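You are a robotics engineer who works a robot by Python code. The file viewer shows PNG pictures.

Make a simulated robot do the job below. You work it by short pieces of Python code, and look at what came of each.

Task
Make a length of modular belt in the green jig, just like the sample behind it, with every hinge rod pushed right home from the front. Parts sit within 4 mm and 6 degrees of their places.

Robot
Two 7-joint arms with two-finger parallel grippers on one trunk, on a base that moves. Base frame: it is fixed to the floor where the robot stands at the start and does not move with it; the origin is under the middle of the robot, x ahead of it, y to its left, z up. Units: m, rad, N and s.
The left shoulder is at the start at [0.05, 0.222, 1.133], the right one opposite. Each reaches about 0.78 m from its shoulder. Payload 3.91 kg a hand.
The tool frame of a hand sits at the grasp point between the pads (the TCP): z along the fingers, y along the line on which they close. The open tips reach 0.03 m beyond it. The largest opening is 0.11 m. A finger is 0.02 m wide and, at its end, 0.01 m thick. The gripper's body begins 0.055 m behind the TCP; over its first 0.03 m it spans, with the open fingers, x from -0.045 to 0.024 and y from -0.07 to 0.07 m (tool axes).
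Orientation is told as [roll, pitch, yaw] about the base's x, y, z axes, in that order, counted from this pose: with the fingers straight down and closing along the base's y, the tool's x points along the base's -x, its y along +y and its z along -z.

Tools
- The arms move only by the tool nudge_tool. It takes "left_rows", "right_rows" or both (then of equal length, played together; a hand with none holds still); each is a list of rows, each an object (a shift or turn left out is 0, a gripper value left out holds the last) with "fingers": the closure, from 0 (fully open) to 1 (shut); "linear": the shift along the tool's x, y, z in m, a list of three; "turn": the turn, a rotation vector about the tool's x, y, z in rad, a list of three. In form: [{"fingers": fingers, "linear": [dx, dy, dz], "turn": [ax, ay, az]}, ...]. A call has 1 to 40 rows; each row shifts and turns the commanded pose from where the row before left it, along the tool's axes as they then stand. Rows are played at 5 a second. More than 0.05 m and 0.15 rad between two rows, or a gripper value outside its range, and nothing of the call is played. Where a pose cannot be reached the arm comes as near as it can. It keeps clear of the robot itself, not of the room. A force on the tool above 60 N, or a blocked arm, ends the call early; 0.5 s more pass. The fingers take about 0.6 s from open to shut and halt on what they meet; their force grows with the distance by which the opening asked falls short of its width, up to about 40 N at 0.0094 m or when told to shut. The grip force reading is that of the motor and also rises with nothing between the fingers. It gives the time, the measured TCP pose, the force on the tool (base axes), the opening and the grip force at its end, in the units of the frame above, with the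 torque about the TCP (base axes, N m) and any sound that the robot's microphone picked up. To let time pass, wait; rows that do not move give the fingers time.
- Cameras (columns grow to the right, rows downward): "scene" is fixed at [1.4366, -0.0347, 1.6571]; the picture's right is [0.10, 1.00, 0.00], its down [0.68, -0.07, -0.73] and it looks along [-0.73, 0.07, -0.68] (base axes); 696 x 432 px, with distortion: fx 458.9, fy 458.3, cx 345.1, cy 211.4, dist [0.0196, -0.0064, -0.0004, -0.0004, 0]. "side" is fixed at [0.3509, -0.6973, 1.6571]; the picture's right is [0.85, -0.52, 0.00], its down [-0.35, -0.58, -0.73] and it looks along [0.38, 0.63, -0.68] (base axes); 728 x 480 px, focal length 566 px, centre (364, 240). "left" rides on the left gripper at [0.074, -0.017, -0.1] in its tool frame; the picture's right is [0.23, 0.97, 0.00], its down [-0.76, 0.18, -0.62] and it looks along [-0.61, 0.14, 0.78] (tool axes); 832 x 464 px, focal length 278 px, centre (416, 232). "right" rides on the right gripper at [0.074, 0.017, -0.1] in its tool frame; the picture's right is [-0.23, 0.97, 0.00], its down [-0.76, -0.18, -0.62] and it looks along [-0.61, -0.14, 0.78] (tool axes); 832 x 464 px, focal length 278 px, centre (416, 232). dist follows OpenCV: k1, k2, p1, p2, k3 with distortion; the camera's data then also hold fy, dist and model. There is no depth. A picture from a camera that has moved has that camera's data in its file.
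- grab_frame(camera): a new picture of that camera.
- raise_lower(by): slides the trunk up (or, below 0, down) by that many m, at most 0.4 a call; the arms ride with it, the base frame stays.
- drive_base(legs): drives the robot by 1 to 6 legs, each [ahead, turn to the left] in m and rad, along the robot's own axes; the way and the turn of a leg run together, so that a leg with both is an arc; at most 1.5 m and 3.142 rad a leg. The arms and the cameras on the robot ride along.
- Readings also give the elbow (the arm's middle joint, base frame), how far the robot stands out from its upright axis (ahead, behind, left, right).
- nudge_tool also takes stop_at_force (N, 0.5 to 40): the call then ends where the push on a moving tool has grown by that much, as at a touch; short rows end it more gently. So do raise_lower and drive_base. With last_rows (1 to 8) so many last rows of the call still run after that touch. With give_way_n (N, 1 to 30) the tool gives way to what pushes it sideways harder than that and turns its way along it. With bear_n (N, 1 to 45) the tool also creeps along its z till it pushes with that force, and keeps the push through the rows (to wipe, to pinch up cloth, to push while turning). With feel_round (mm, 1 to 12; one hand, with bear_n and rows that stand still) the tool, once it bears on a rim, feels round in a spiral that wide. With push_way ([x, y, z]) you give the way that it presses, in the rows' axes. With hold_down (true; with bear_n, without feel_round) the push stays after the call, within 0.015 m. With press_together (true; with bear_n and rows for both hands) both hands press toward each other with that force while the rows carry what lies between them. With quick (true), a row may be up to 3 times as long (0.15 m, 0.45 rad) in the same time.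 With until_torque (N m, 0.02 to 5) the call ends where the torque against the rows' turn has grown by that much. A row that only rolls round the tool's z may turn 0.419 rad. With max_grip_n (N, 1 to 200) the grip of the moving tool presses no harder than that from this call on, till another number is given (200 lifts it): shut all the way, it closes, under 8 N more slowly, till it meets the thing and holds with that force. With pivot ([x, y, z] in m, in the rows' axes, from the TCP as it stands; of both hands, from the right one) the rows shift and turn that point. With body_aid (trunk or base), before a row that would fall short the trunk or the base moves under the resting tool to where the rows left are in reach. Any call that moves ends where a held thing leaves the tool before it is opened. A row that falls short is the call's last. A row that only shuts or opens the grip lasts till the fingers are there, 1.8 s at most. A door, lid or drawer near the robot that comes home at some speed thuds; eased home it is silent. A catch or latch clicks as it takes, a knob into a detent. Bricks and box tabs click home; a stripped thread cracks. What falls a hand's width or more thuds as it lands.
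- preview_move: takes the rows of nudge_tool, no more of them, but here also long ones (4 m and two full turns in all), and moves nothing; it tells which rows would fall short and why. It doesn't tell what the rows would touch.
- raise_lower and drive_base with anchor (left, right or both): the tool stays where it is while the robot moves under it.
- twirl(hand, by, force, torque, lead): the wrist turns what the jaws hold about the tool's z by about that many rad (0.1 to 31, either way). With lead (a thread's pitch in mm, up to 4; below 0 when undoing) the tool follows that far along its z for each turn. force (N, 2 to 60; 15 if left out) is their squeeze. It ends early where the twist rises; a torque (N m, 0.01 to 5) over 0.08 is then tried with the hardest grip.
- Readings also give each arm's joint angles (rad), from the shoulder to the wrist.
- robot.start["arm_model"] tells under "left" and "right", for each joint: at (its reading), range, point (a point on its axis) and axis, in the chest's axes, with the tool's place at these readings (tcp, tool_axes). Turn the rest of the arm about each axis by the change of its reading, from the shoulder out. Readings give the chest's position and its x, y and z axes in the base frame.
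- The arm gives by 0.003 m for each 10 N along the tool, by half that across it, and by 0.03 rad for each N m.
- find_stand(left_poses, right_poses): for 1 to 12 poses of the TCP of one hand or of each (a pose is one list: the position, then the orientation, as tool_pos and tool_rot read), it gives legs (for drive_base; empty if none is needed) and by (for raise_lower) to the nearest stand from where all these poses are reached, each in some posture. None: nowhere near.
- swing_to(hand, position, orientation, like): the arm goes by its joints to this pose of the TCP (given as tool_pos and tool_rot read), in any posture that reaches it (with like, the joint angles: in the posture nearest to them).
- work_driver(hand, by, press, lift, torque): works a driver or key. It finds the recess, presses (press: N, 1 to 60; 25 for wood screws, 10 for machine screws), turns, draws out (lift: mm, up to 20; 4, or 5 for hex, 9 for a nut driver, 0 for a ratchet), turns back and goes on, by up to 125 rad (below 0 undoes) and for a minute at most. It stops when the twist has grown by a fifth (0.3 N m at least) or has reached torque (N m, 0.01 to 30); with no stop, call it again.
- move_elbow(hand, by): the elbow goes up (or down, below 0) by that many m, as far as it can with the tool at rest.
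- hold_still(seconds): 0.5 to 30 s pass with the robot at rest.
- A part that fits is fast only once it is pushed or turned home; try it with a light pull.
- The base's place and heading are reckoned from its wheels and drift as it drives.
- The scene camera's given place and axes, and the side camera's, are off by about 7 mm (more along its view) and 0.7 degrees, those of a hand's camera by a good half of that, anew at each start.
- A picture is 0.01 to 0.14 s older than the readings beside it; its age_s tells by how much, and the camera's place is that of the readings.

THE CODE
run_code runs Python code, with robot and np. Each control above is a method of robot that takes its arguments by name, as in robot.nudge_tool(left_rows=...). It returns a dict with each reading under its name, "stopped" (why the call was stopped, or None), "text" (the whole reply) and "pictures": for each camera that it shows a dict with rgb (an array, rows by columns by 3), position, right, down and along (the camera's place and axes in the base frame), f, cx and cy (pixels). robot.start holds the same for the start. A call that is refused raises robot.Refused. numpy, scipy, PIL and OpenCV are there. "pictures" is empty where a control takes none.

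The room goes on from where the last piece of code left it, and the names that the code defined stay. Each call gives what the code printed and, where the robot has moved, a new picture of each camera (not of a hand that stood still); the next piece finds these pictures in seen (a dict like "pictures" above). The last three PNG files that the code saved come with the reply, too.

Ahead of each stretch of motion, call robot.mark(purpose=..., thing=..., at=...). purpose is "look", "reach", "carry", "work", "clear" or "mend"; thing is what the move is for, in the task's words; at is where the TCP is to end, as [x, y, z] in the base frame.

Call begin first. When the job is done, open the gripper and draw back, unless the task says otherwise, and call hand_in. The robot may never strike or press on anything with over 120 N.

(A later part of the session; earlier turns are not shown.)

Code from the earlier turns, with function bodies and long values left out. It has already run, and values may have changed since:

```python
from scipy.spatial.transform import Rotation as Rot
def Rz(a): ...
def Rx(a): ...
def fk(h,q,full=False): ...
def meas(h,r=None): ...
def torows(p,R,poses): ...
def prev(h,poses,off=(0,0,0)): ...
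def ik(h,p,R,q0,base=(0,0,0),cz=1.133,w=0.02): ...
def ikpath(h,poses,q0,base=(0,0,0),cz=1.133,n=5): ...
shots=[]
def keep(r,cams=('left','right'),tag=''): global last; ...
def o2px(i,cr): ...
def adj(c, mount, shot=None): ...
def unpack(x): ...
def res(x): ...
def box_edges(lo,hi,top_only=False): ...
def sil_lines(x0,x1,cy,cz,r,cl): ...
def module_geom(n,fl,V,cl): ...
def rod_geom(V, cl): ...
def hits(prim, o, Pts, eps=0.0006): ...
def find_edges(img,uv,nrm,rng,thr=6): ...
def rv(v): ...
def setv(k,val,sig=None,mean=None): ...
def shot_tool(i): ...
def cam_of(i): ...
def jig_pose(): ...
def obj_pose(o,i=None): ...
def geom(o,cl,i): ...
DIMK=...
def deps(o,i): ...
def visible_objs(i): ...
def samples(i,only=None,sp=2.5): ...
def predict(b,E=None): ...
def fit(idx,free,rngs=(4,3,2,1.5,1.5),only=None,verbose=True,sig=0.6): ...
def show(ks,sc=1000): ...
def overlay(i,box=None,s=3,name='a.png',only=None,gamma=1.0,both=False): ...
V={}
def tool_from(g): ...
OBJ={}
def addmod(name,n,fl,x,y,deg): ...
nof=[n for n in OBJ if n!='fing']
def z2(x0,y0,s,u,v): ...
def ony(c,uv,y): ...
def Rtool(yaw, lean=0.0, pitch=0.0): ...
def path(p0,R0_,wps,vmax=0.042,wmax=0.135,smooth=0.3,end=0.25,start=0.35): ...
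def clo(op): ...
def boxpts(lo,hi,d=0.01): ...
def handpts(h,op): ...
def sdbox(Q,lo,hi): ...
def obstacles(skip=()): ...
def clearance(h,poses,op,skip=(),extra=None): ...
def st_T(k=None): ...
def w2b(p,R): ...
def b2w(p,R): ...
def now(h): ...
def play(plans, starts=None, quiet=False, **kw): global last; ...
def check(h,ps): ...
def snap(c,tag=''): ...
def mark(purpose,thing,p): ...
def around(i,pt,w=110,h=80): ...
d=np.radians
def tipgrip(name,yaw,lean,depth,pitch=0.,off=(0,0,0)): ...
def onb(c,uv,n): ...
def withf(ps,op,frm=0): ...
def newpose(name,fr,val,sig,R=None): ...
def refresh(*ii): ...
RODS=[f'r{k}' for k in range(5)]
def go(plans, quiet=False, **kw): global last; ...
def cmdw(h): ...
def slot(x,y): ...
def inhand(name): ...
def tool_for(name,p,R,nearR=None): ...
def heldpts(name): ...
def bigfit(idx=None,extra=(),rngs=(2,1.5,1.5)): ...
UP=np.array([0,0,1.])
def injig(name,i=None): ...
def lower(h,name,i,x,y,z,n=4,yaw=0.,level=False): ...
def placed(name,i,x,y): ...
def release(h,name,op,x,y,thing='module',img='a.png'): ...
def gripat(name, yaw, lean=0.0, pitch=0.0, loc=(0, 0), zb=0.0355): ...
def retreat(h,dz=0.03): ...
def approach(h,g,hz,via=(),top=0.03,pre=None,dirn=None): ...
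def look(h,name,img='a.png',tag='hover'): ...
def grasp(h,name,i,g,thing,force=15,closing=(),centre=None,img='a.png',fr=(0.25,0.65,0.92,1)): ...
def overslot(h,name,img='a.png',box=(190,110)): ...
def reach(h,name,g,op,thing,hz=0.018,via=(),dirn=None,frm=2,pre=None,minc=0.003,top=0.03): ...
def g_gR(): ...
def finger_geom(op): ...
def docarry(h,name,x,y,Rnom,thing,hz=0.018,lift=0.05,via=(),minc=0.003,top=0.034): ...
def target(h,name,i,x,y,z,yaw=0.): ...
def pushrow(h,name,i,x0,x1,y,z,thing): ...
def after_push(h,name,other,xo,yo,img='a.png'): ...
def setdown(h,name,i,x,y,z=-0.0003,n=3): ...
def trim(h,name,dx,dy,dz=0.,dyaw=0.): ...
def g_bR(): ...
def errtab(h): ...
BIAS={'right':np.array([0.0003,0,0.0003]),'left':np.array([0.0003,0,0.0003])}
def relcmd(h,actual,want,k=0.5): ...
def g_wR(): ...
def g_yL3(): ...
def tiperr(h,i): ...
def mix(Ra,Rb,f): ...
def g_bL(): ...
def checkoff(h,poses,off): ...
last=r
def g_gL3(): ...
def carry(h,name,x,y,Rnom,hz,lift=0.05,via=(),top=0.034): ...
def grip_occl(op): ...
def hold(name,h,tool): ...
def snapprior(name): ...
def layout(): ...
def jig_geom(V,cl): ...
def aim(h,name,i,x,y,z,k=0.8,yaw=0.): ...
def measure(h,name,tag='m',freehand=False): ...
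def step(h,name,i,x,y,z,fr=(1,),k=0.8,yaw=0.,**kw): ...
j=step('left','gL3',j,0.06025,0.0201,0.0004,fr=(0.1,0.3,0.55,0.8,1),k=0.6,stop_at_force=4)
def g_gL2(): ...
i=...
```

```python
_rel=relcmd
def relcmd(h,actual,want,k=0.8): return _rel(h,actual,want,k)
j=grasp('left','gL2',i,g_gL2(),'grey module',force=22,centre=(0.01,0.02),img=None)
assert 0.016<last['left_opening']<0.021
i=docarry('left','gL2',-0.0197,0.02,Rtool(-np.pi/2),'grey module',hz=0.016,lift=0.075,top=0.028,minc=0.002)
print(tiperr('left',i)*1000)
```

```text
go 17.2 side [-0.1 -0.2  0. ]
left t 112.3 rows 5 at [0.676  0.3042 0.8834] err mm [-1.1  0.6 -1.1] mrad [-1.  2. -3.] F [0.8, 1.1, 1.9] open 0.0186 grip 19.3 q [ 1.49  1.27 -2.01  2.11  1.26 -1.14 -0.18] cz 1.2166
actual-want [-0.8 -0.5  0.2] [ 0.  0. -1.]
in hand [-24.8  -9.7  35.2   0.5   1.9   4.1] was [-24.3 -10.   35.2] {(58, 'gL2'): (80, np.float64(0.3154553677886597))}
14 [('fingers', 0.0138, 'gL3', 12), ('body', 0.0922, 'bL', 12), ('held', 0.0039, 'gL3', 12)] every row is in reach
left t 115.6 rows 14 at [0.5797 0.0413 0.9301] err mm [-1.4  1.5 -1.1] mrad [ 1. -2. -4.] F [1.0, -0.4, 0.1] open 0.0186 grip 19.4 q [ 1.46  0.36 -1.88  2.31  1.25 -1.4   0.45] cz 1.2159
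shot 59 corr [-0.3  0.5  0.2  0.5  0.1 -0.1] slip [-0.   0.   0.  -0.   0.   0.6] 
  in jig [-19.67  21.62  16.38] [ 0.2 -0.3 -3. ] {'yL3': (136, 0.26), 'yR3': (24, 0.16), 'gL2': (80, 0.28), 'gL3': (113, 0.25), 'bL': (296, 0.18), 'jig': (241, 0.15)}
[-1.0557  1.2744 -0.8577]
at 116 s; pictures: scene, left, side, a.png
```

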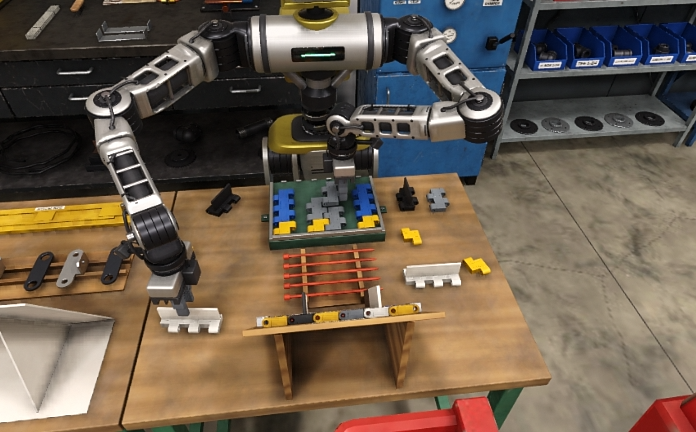

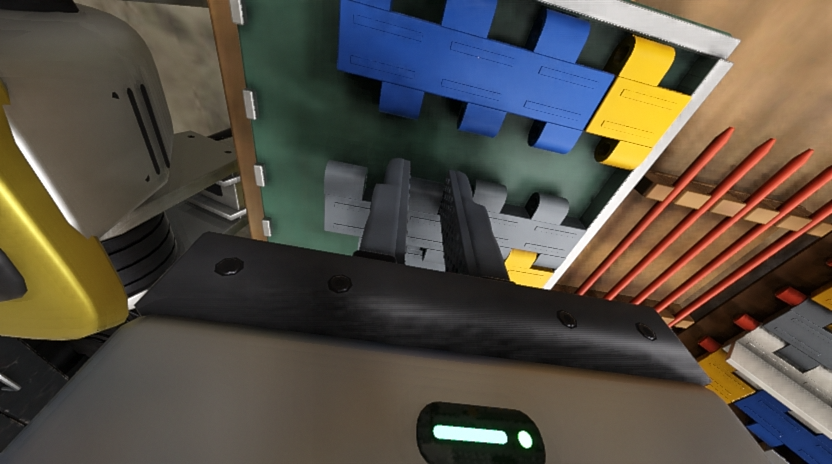

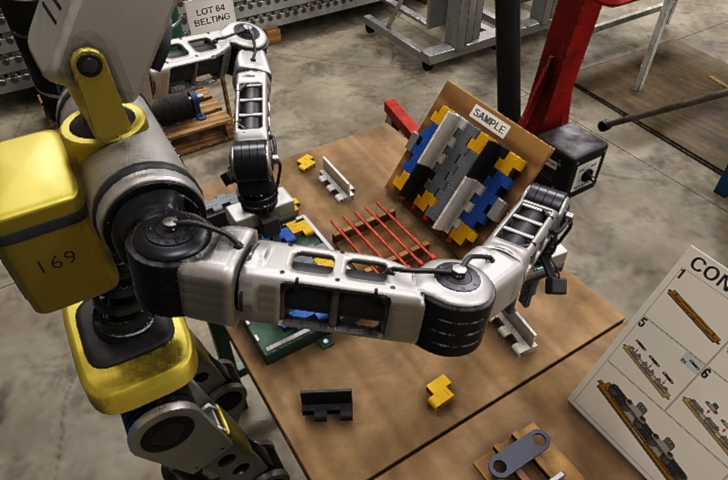

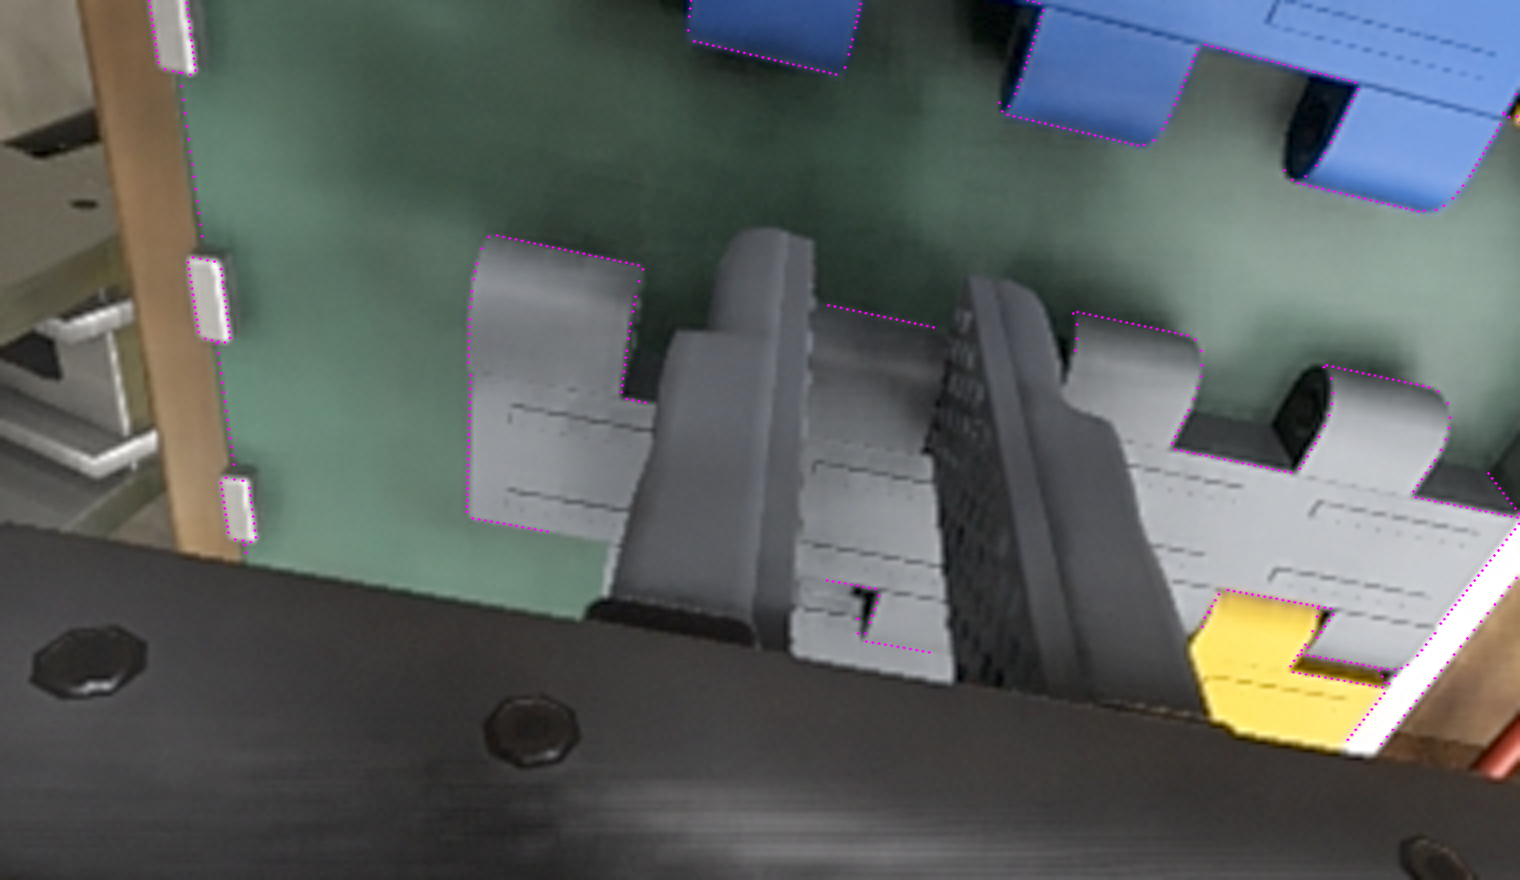

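```python
BIAS['left']=np.array([-0.0012,0.0005,-0.0012])
j=step('left','gL2',i,-0.0198,0.0201,0.0005,fr=(0.03,0.12,0.35,0.6,0.85,1),k=0.6,stop_at_force=4)
overlay(j,(280,100,640,300),4,'a.png',gamma=0.7)
```

```text
left t 117.2 rows 6 at [0.5797 0.0393 0.9143] err mm [-1.3  0.7 -1.2] mrad [-1.  2. -7.] F [-0.2, -0.7, 1.3] open 0.0186 grip 19.1 q [ 1.43  0.34 -1.92  2.28  1.21 -1.36  0.44] cz 1.2161
shot 60 gL2 at [-20.11  19.55   0.06] [-0.5  1.3 -3.9] tiperr [-1.3  0.4 -1.5] {'yL3': (158, 0.3), 'yR3': (17, 0.16), 'gL2': (77, 0.31), 'gL3': (119, 0.23), 'gR': (5, 0.43), 'bL': (317, 0.17), 'jig': (240, 0.2)}
at 117 s; pictures: scene, left, side, a.png
```

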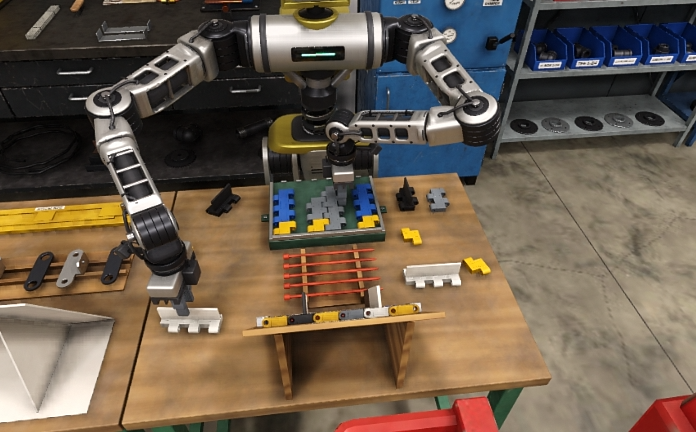

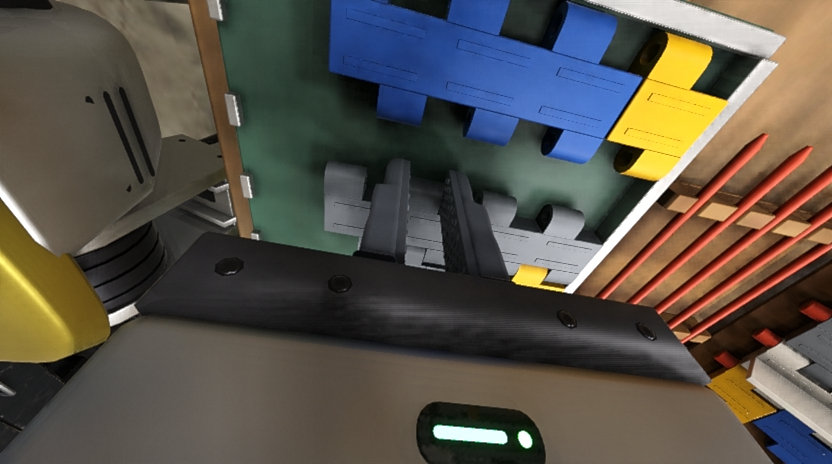

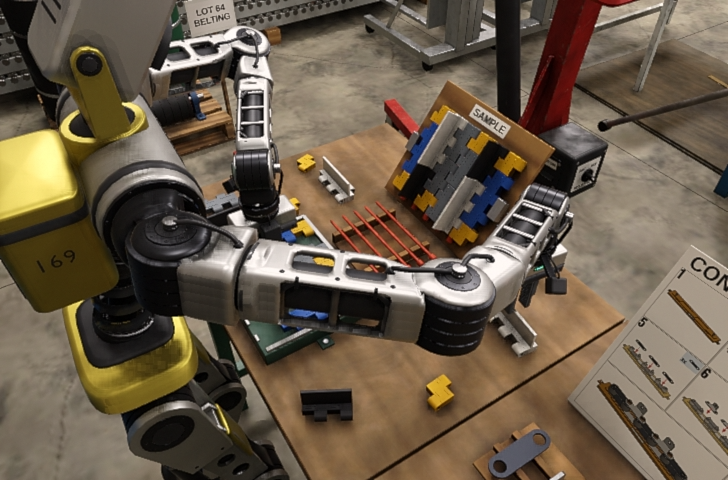

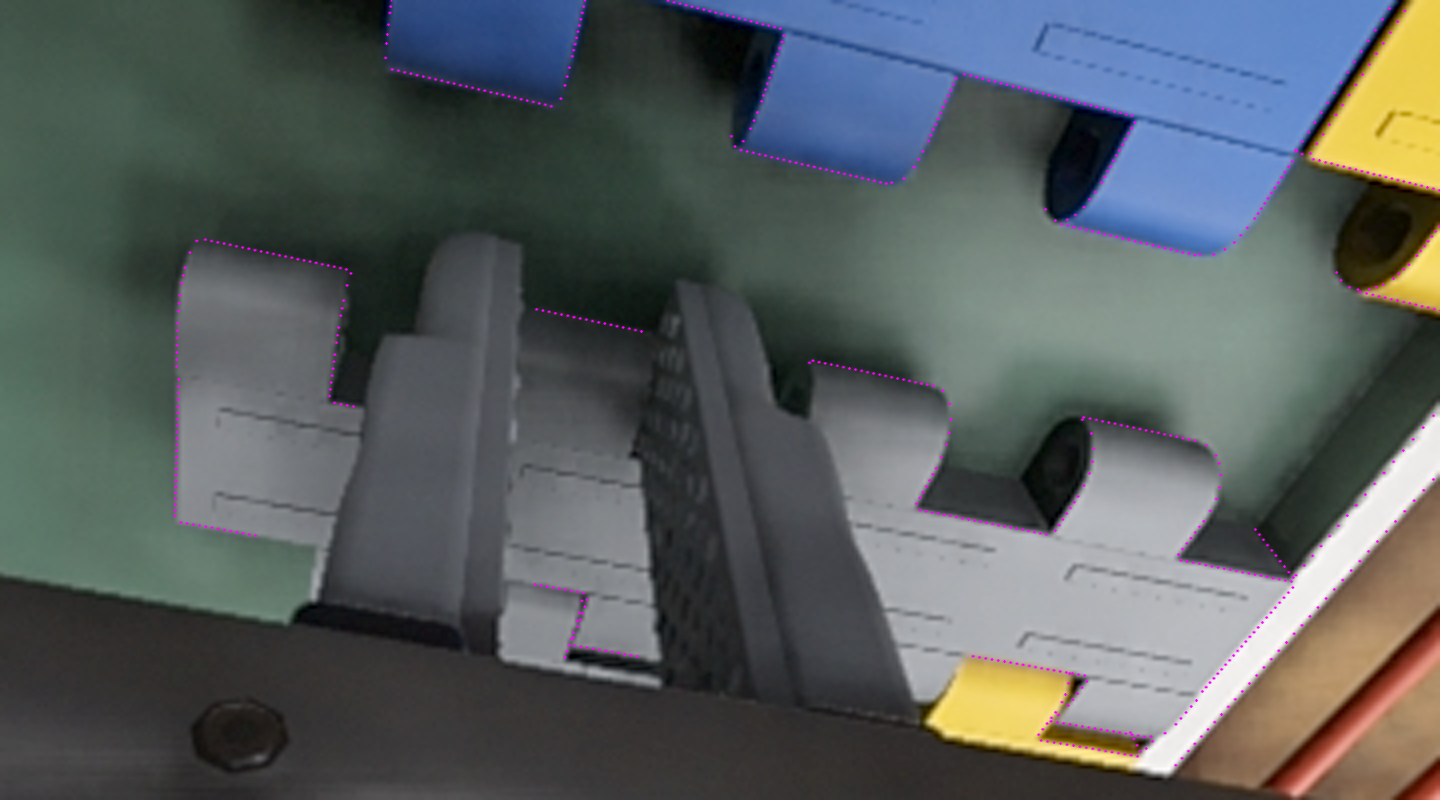

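```python
j=trim('left','gL2',0.0004,0.0003,0.0005); shots[j]['off']=True
l,e=injig('gL2',j)
if abs(l[0]+0.01965)<0.00033 and abs(l[1]-0.02)<0.0006 and l[2]<0.0012: i=release('left','gL2',0.026,l[0],l[1],'grey module')
```

```text
left t 117.4 rows 1 at [0.5799 0.0393 0.9143] err mm [-1.5  0.3 -1.7] mrad [-1. -0. -5.] F [0.0, -0.9, 0.3] open 0.0186 grip 19.1 q [ 1.43  0.34 -1.92  2.28  1.21 -1.36  0.45] cz 1.2161
shot 61 now at [-19.93  19.54   0.03] [-0.6  1.4 -3. ]
left t 118.0 rows 1 at [0.58   0.0394 0.9143] err mm [-1.4  0.4 -1.7] mrad [-1. -0. -5.] F [-0.6, 0.0, 0.0] open 0.0256 grip 0.1 q [ 1.43  0.34 -1.92  2.28  1.21 -1.36  0.45] cz 1.2161
gL2 lies at [-19.8   19.63   4.58] fit (93, np.float64(0.196437019854771))
at 118 s; pictures: scene, left, side, a.png
```

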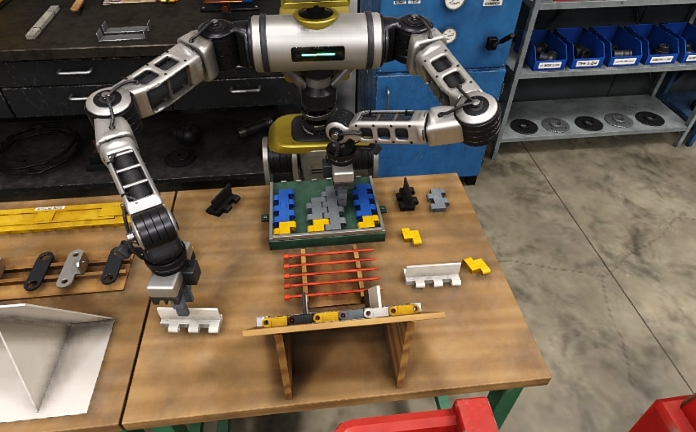

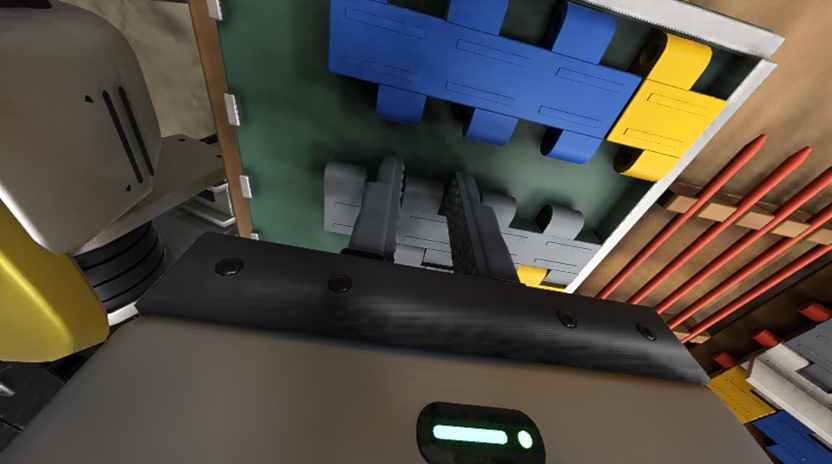

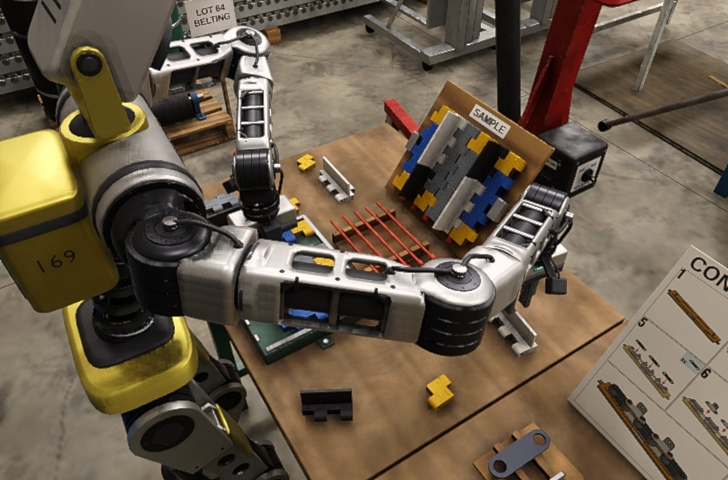

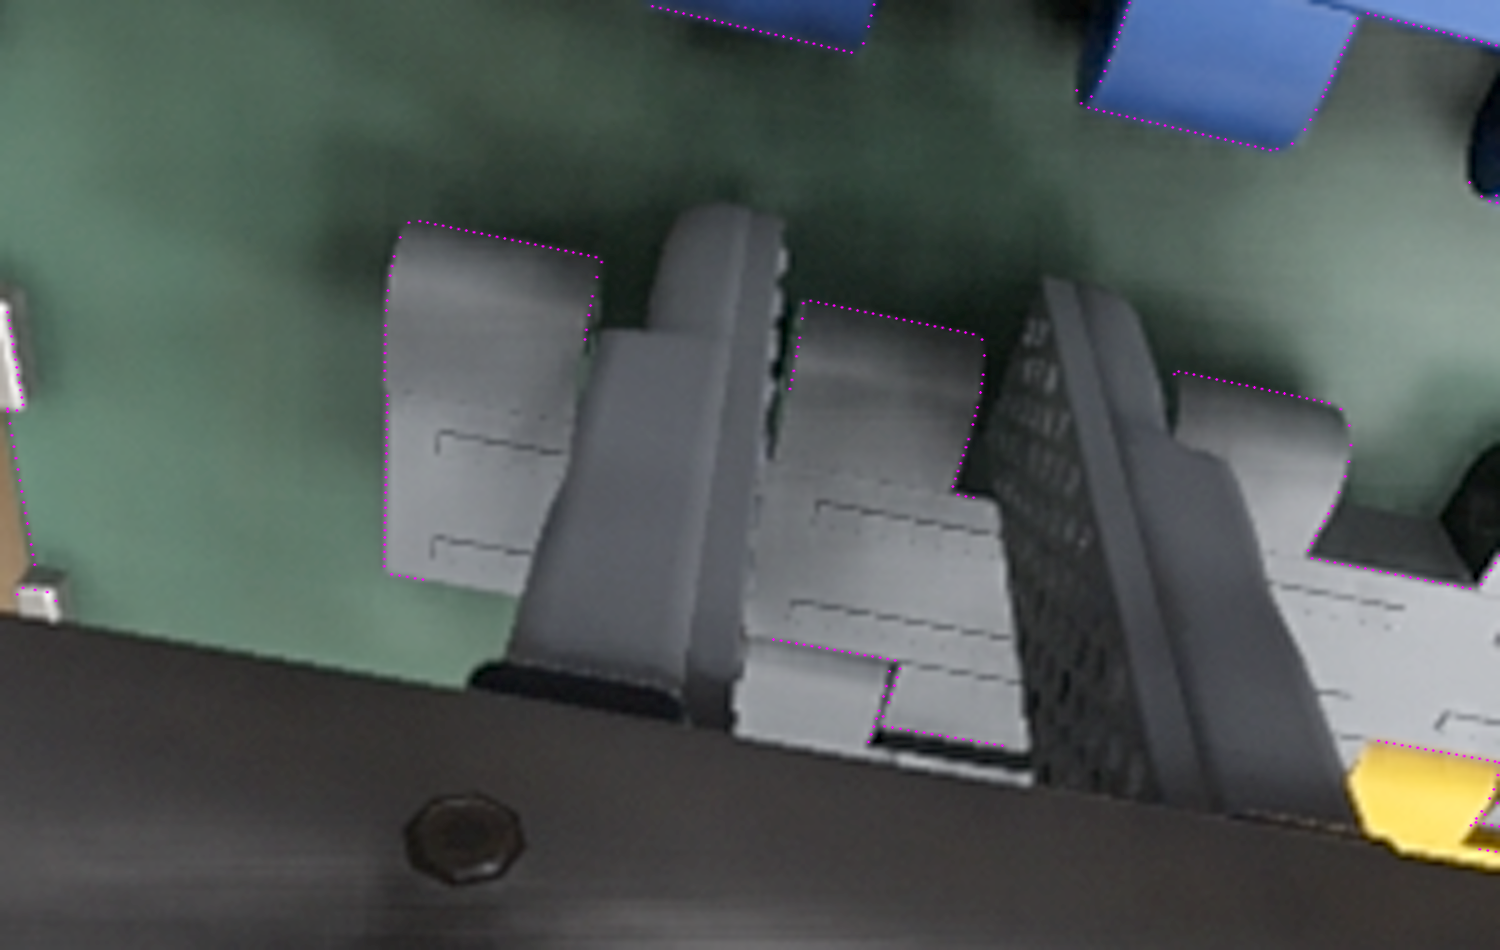

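```python
def g_yL2(): return gripat('yL2',V['yL2_0'][2]-np.pi/2,loc=(0.01,-0.025),zb=0.035)
iy=reach('left','yL2',g_yL2(),0.028,'yellow module',pre=retreat('left',0.035),via=[([0.66,0.18,0.96],Rtool(d(-55)))],top=0.03)
print(tiperr('left',iy)*1000)
iw=look('right','wR',img='b.png'); print(tiperr('right',iw)*1000)
```

```text
19 way [('fingers', 0.0098, 'yL2', 16), ('body', 0.0583, 'wL', 16)] at grip [('fingers', 0.0018, 'yL2', 0), ('body', 0.0406, 'wL', 0)] every row is in reach
left t 122.3 rows 19 at [0.8189 0.3436 0.9024] err mm [-1.6 -0.3  0.6] mrad [ 3.  2. -3.] F [-0.3, -0.1, 0.0] open 0.0287 grip 0.1 q [ 1.45  1.   -1.82  1.5   1.52 -1.23  0.81] cz 1.2161
shot 63 corr [ 1.4  0.3 -1.5  0.4 -0.8 -0.9] yL2 moved [ 0.04 -0.03 -3.06] fit (138, np.float64(0.12362360209215462))
[-1.5677 -0.6256 -0.3701]
shot 64 corr [-0.3 -0.8  0.3  0.3 -0.  -0.6] wR moved [ 0.07  0.05 -0.15] fit (267, np.float64(0.14615824818601744))
[0.8637 0.0818 0.7258]
at 122 s; pictures: scene, left, side, a.png, b.png
```

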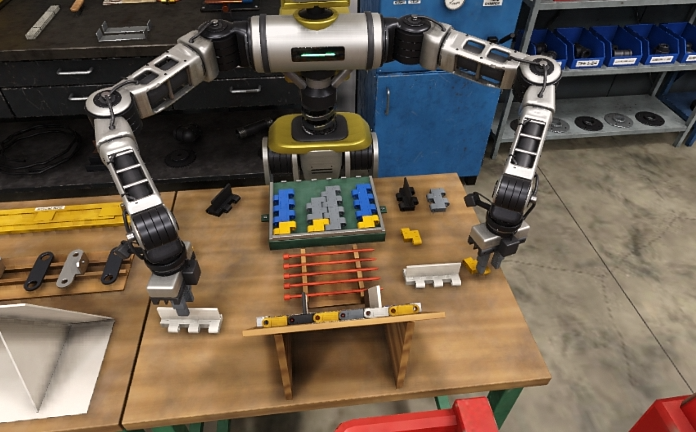

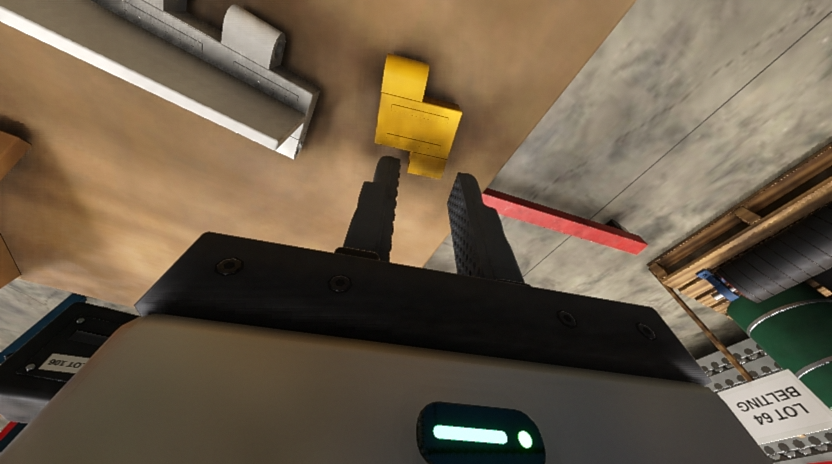

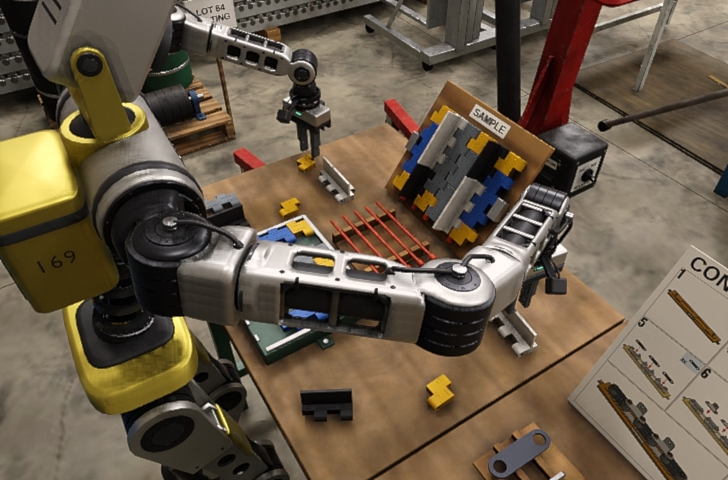

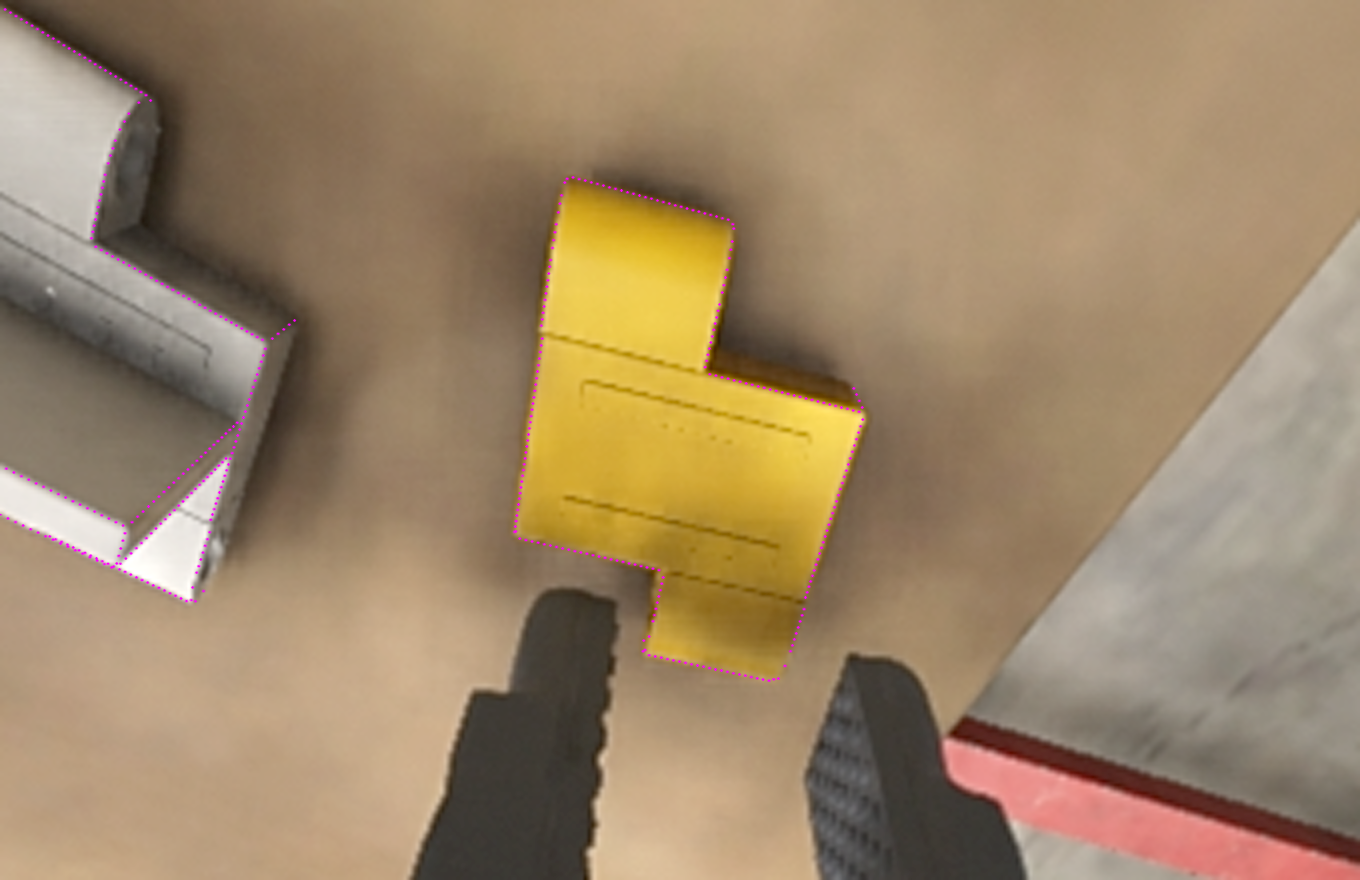

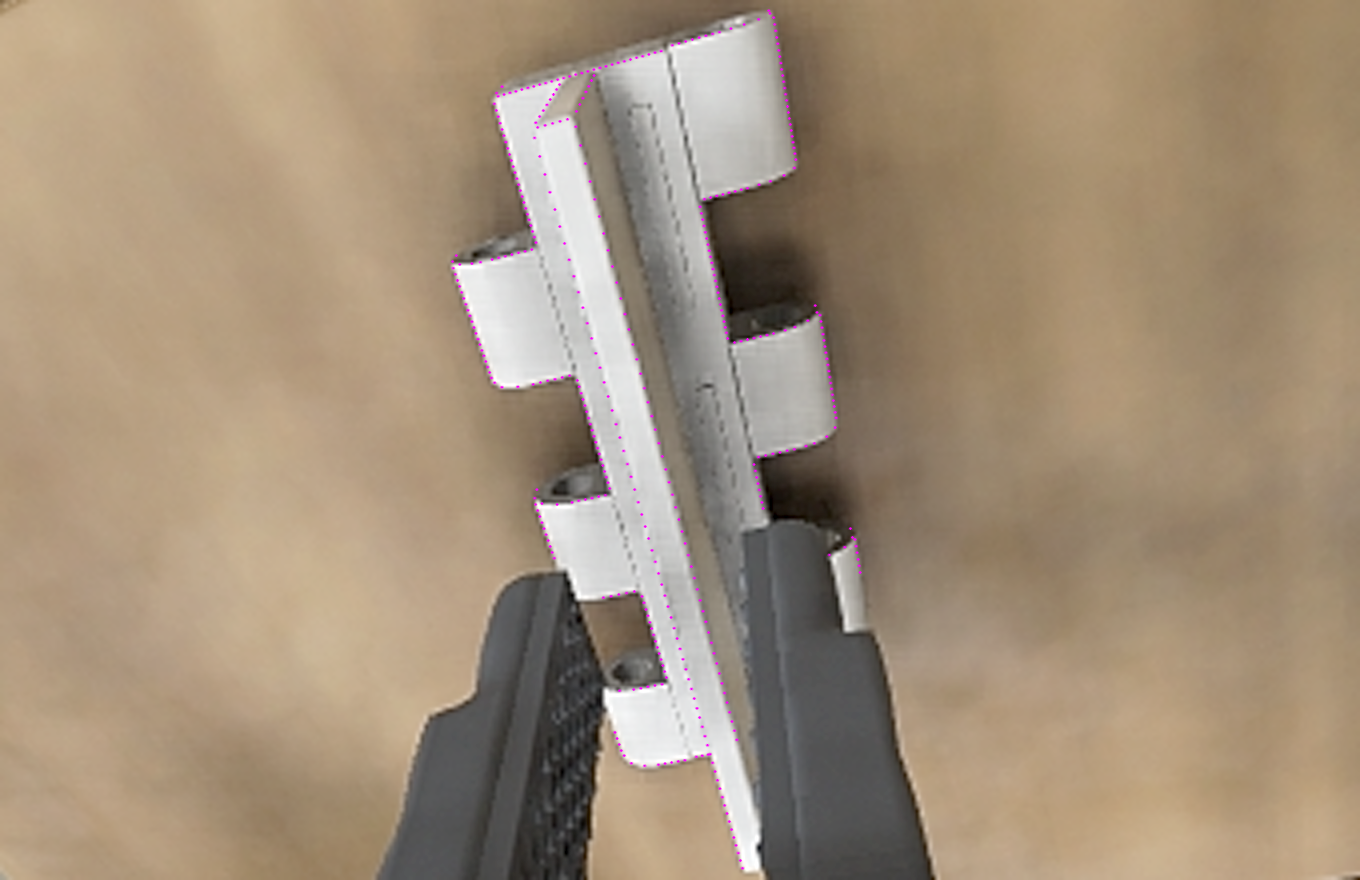

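```python
j=grasp('right','wR',iw,g_wR(),'white module',force=25,centre=(0,0),img='b.png',fr=(0.15,0.45,0.75,0.93,1))
assert 0.002<last['right_opening']<0.007
BIAS['right']=np.array([0.0004,0,0.0003])
i=docarry('right','wR',0.0404,0.06,Rtool(0),'white module',hz=0.0165,lift=0.07,top=0.028,minc=0.002,via=[(np.array([0.77,-0.15,0.985]),Rtool(d(45)))])
print(tiperr('right',i)*1000)
```

```text
go 30.4 side [-0.8  0.3  0. ]
right t 124.4 rows 6 at [ 0.8879 -0.2926  0.9042] err mm [ 0.7 -0.4  0.1] mrad [4. 1. 1.] F [-0.6, 0.5, 0.6] open 0.0038 grip 38.5 q [ 1.38  0.69 -1.66  1.15  1.53 -1.32 -1.  ] cz 1.2161
actual-want [-0.1  0.  -0.9] [4. 4. 1.]
in hand [ 0.7 -0.3 55.4 -1.9 -1.9 -1.1] was [ 0.8 -0.  55.1] {(65, 'wR'): (240, np.float64(0.21644645743072122))}
18 [('fingers', 0.0282, 'gL3', 16), ('body', 0.0396, 'sign', 0), ('held', 0.0029, 'bL', 16)] every row is in reach
right t 128.3 rows 18 at [0.6305 0.0554 0.9517] err mm [ 0.2 -0.4  1.4] mrad [-3. -3.  2.] F [-0.7, -0.2, -0.9] open 0.0039 grip 24.6 q [ 1.4   0.07 -1.68  1.9   1.36 -1.51  1.82] cz 1.2157
shot 66 corr [ 0.6 -0.9 -1.   0.4  0.5  0.4] slip [-0.   0.2 -0.1 -0.5  1.7  0.7] 
  in jig [40.85 60.38 17.38] [-1.8 -1.6  2. ] {'yL1': (84, 0.15), 'yL2': (29, 0.11), 'yL3': (70, 0.16), 'yR1': (65, 0.26), 'yR2': (78, 0.1), 'yR3': (67, 0.16), 'gL1': (33, 0.16), 'gL2': (153, 0.18), 'gL3': (75, 0.18), 'gR': (152, 0.13), 'bL': (195, 0.14), 'bR': (279, 0.08), 'wR': (240, 0.11), 'kL': (93, 0.2), 'jig': (302, 0.16)}
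[0.7564 0.2225 1.0332]
at 128 s; pictures: scene, right, side, b.png, a.png
```

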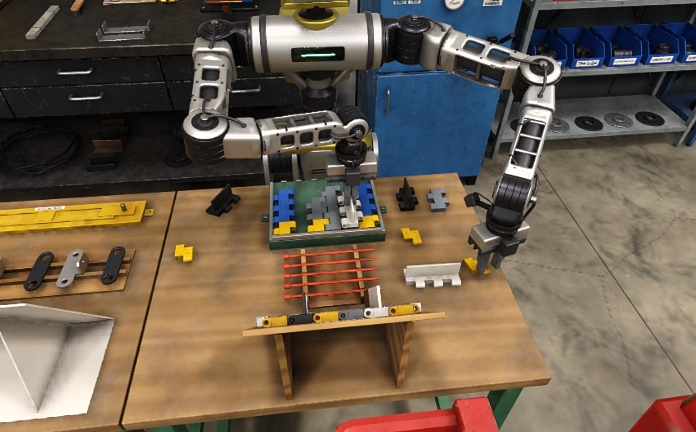

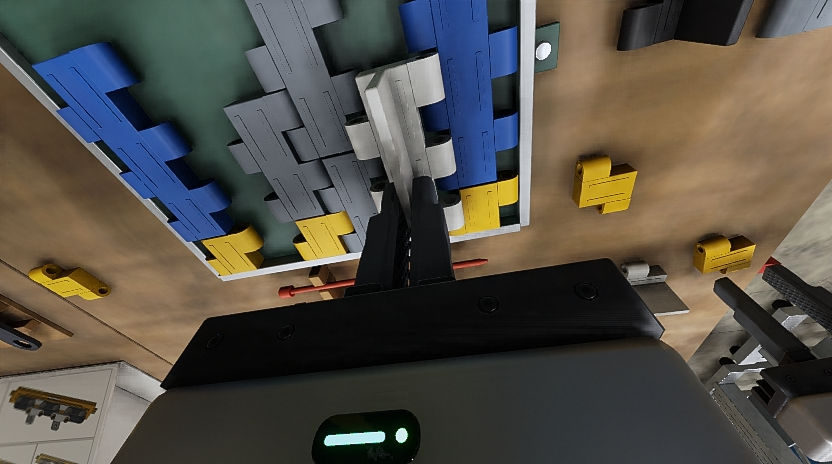

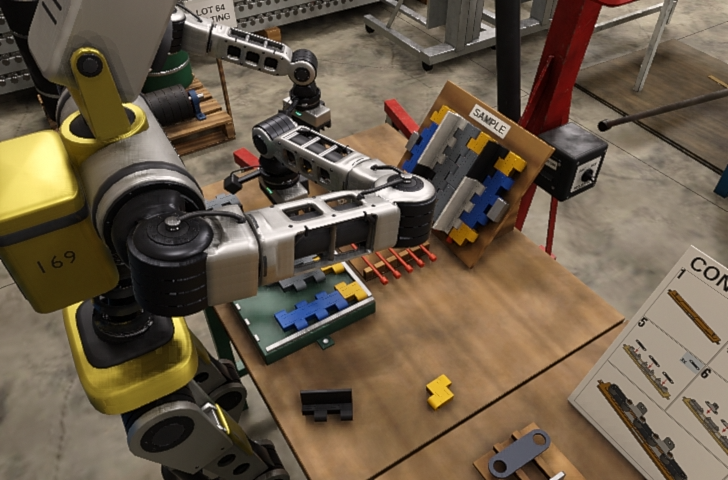

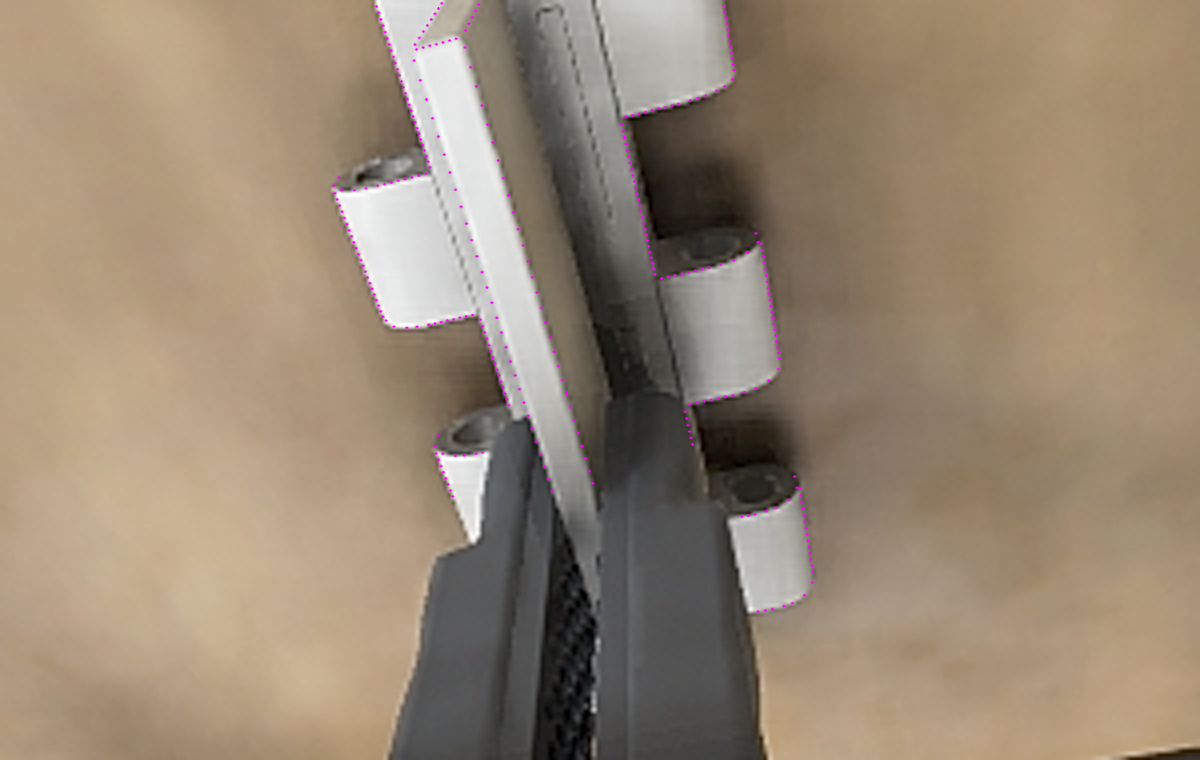

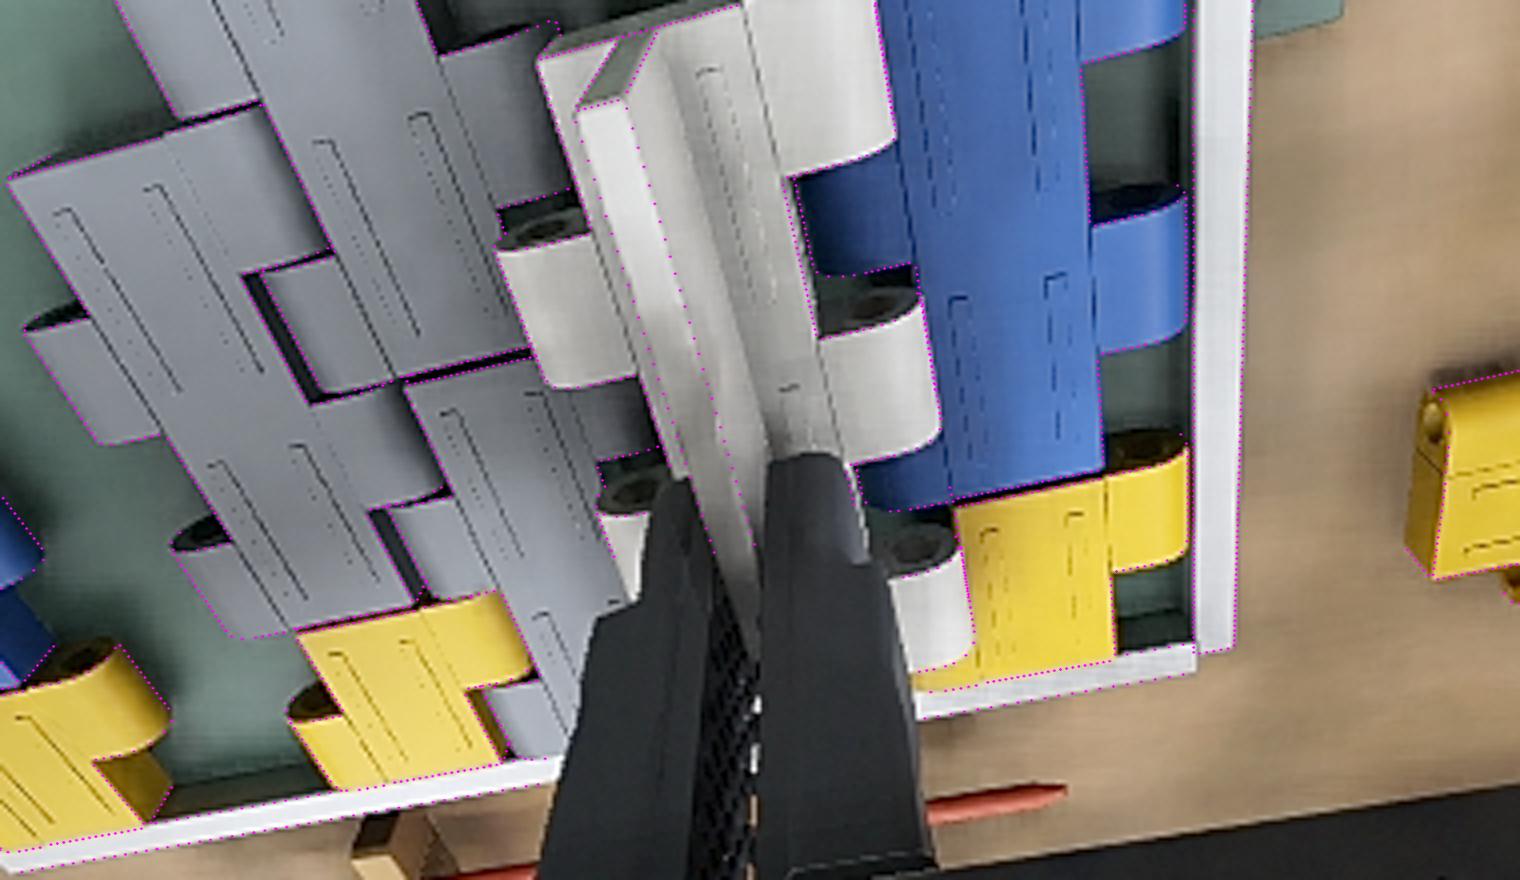

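```python
bigfit(); layout(); print(np.array(injig('wR',i))*1000)
j=step('right','wR',i,0.0404,0.0599,0.015,k=0.8)
```

```text
n 32718 median |r| 0.16 px
yL3 [80.75 99.93  2.89]; yR2 [ 80.74 -99.49   3.06]; yR3 [ 80.19 -19.69  -1.98]; gL2 [-19.83  19.57   3.15]; gL3 [60.39 20.21 -0.71]; gR [ 20.33 -19.96  -2.92]; bL [ 0.45 99.72  1.56]; bR [   0.79 -100.4     2.74]; 
[[40.9031 60.2566 17.2467]
 [-1.9593 -2.8579  1.7132]]
right t 128.8 rows 1 at [0.6308 0.0546 0.9481] err mm [ 0.7 -0.9 -0.1] mrad [-2. -5.  4.] F [-0.3, -0.7, -0.3] open 0.0039 grip 24.4 q [ 1.4   0.07 -1.69  1.9   1.36 -1.51  1.82] cz 1.2157
shot 67 wR at [40.79 59.4  15.02] [-1.4 -3.7  2.3] tiperr [ 0.9 -0.4  0.9] {'yL1': (84, 0.15), 'yL2': (29, 0.09), 'yL3': (71, 0.16), 'yR1': (66, 0.2), 'yR2': (79, 0.14), 'yR3': (67, 0.15), 'gL1': (33, 0.23), 'gL2': (153, 0.13), 'gL3': (72, 0.22), 'gR': (153, 0.1), 'bL': (199, 0.17), 'bR': (281, 0.08), 'wR': (240, 0.16), 'kL': (96, 0.14), 'jig': (306, 0.15)}
at 129 s; pictures: scene, side
```

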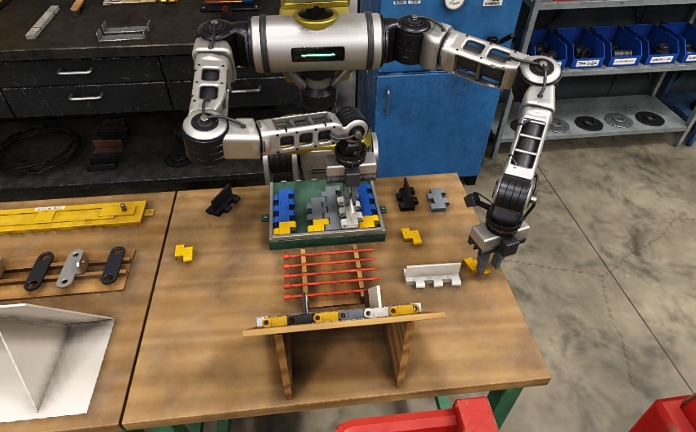

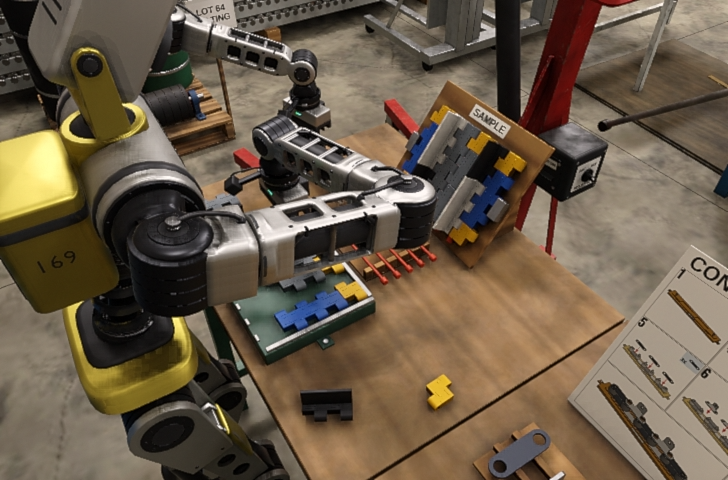

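```python
j=step('right','wR',j,0.0404,0.0599,0.0002,fr=(0.08,0.25,0.5,0.78,1),k=0.8,stop_at_force=4)
overlay(j,(230,20,570,260),4,'a.png',gamma=0.7)
```

```text
right t 130.3 rows 5 at [0.6303 0.056  0.9343] err mm [0.3 0.1 0.8] mrad [-5. -0.  5.] F [-0.5, 0.2, -1.4] open 0.0039 grip 24.9 q [ 1.37  0.07 -1.72  1.88  1.33 -1.48  1.81] cz 1.2169
shot 68 wR at [39.84 60.43  0.45] [-0.7  2.8  2.4] tiperr [0.3 0.2 1. ] {'yL1': (90, 0.17), 'yL2': (30, 0.11), 'yL3': (78, 0.2), 'yR1': (69, 0.14), 'yR2': (83, 0.13), 'yR3': (70, 0.14), 'gL1': (15, 0.14), 'gL2': (171, 0.14), 'gL3': (83, 0.2), 'gR': (163, 0.15), 'bL': (225, 0.34), 'bR': (278, 0.09), 'wR': (221, 0.19), 'kL': (98, 0.24), 'jig': (315, 0.17)}
at 130 s; pictures: scene, right, side, a.png
```

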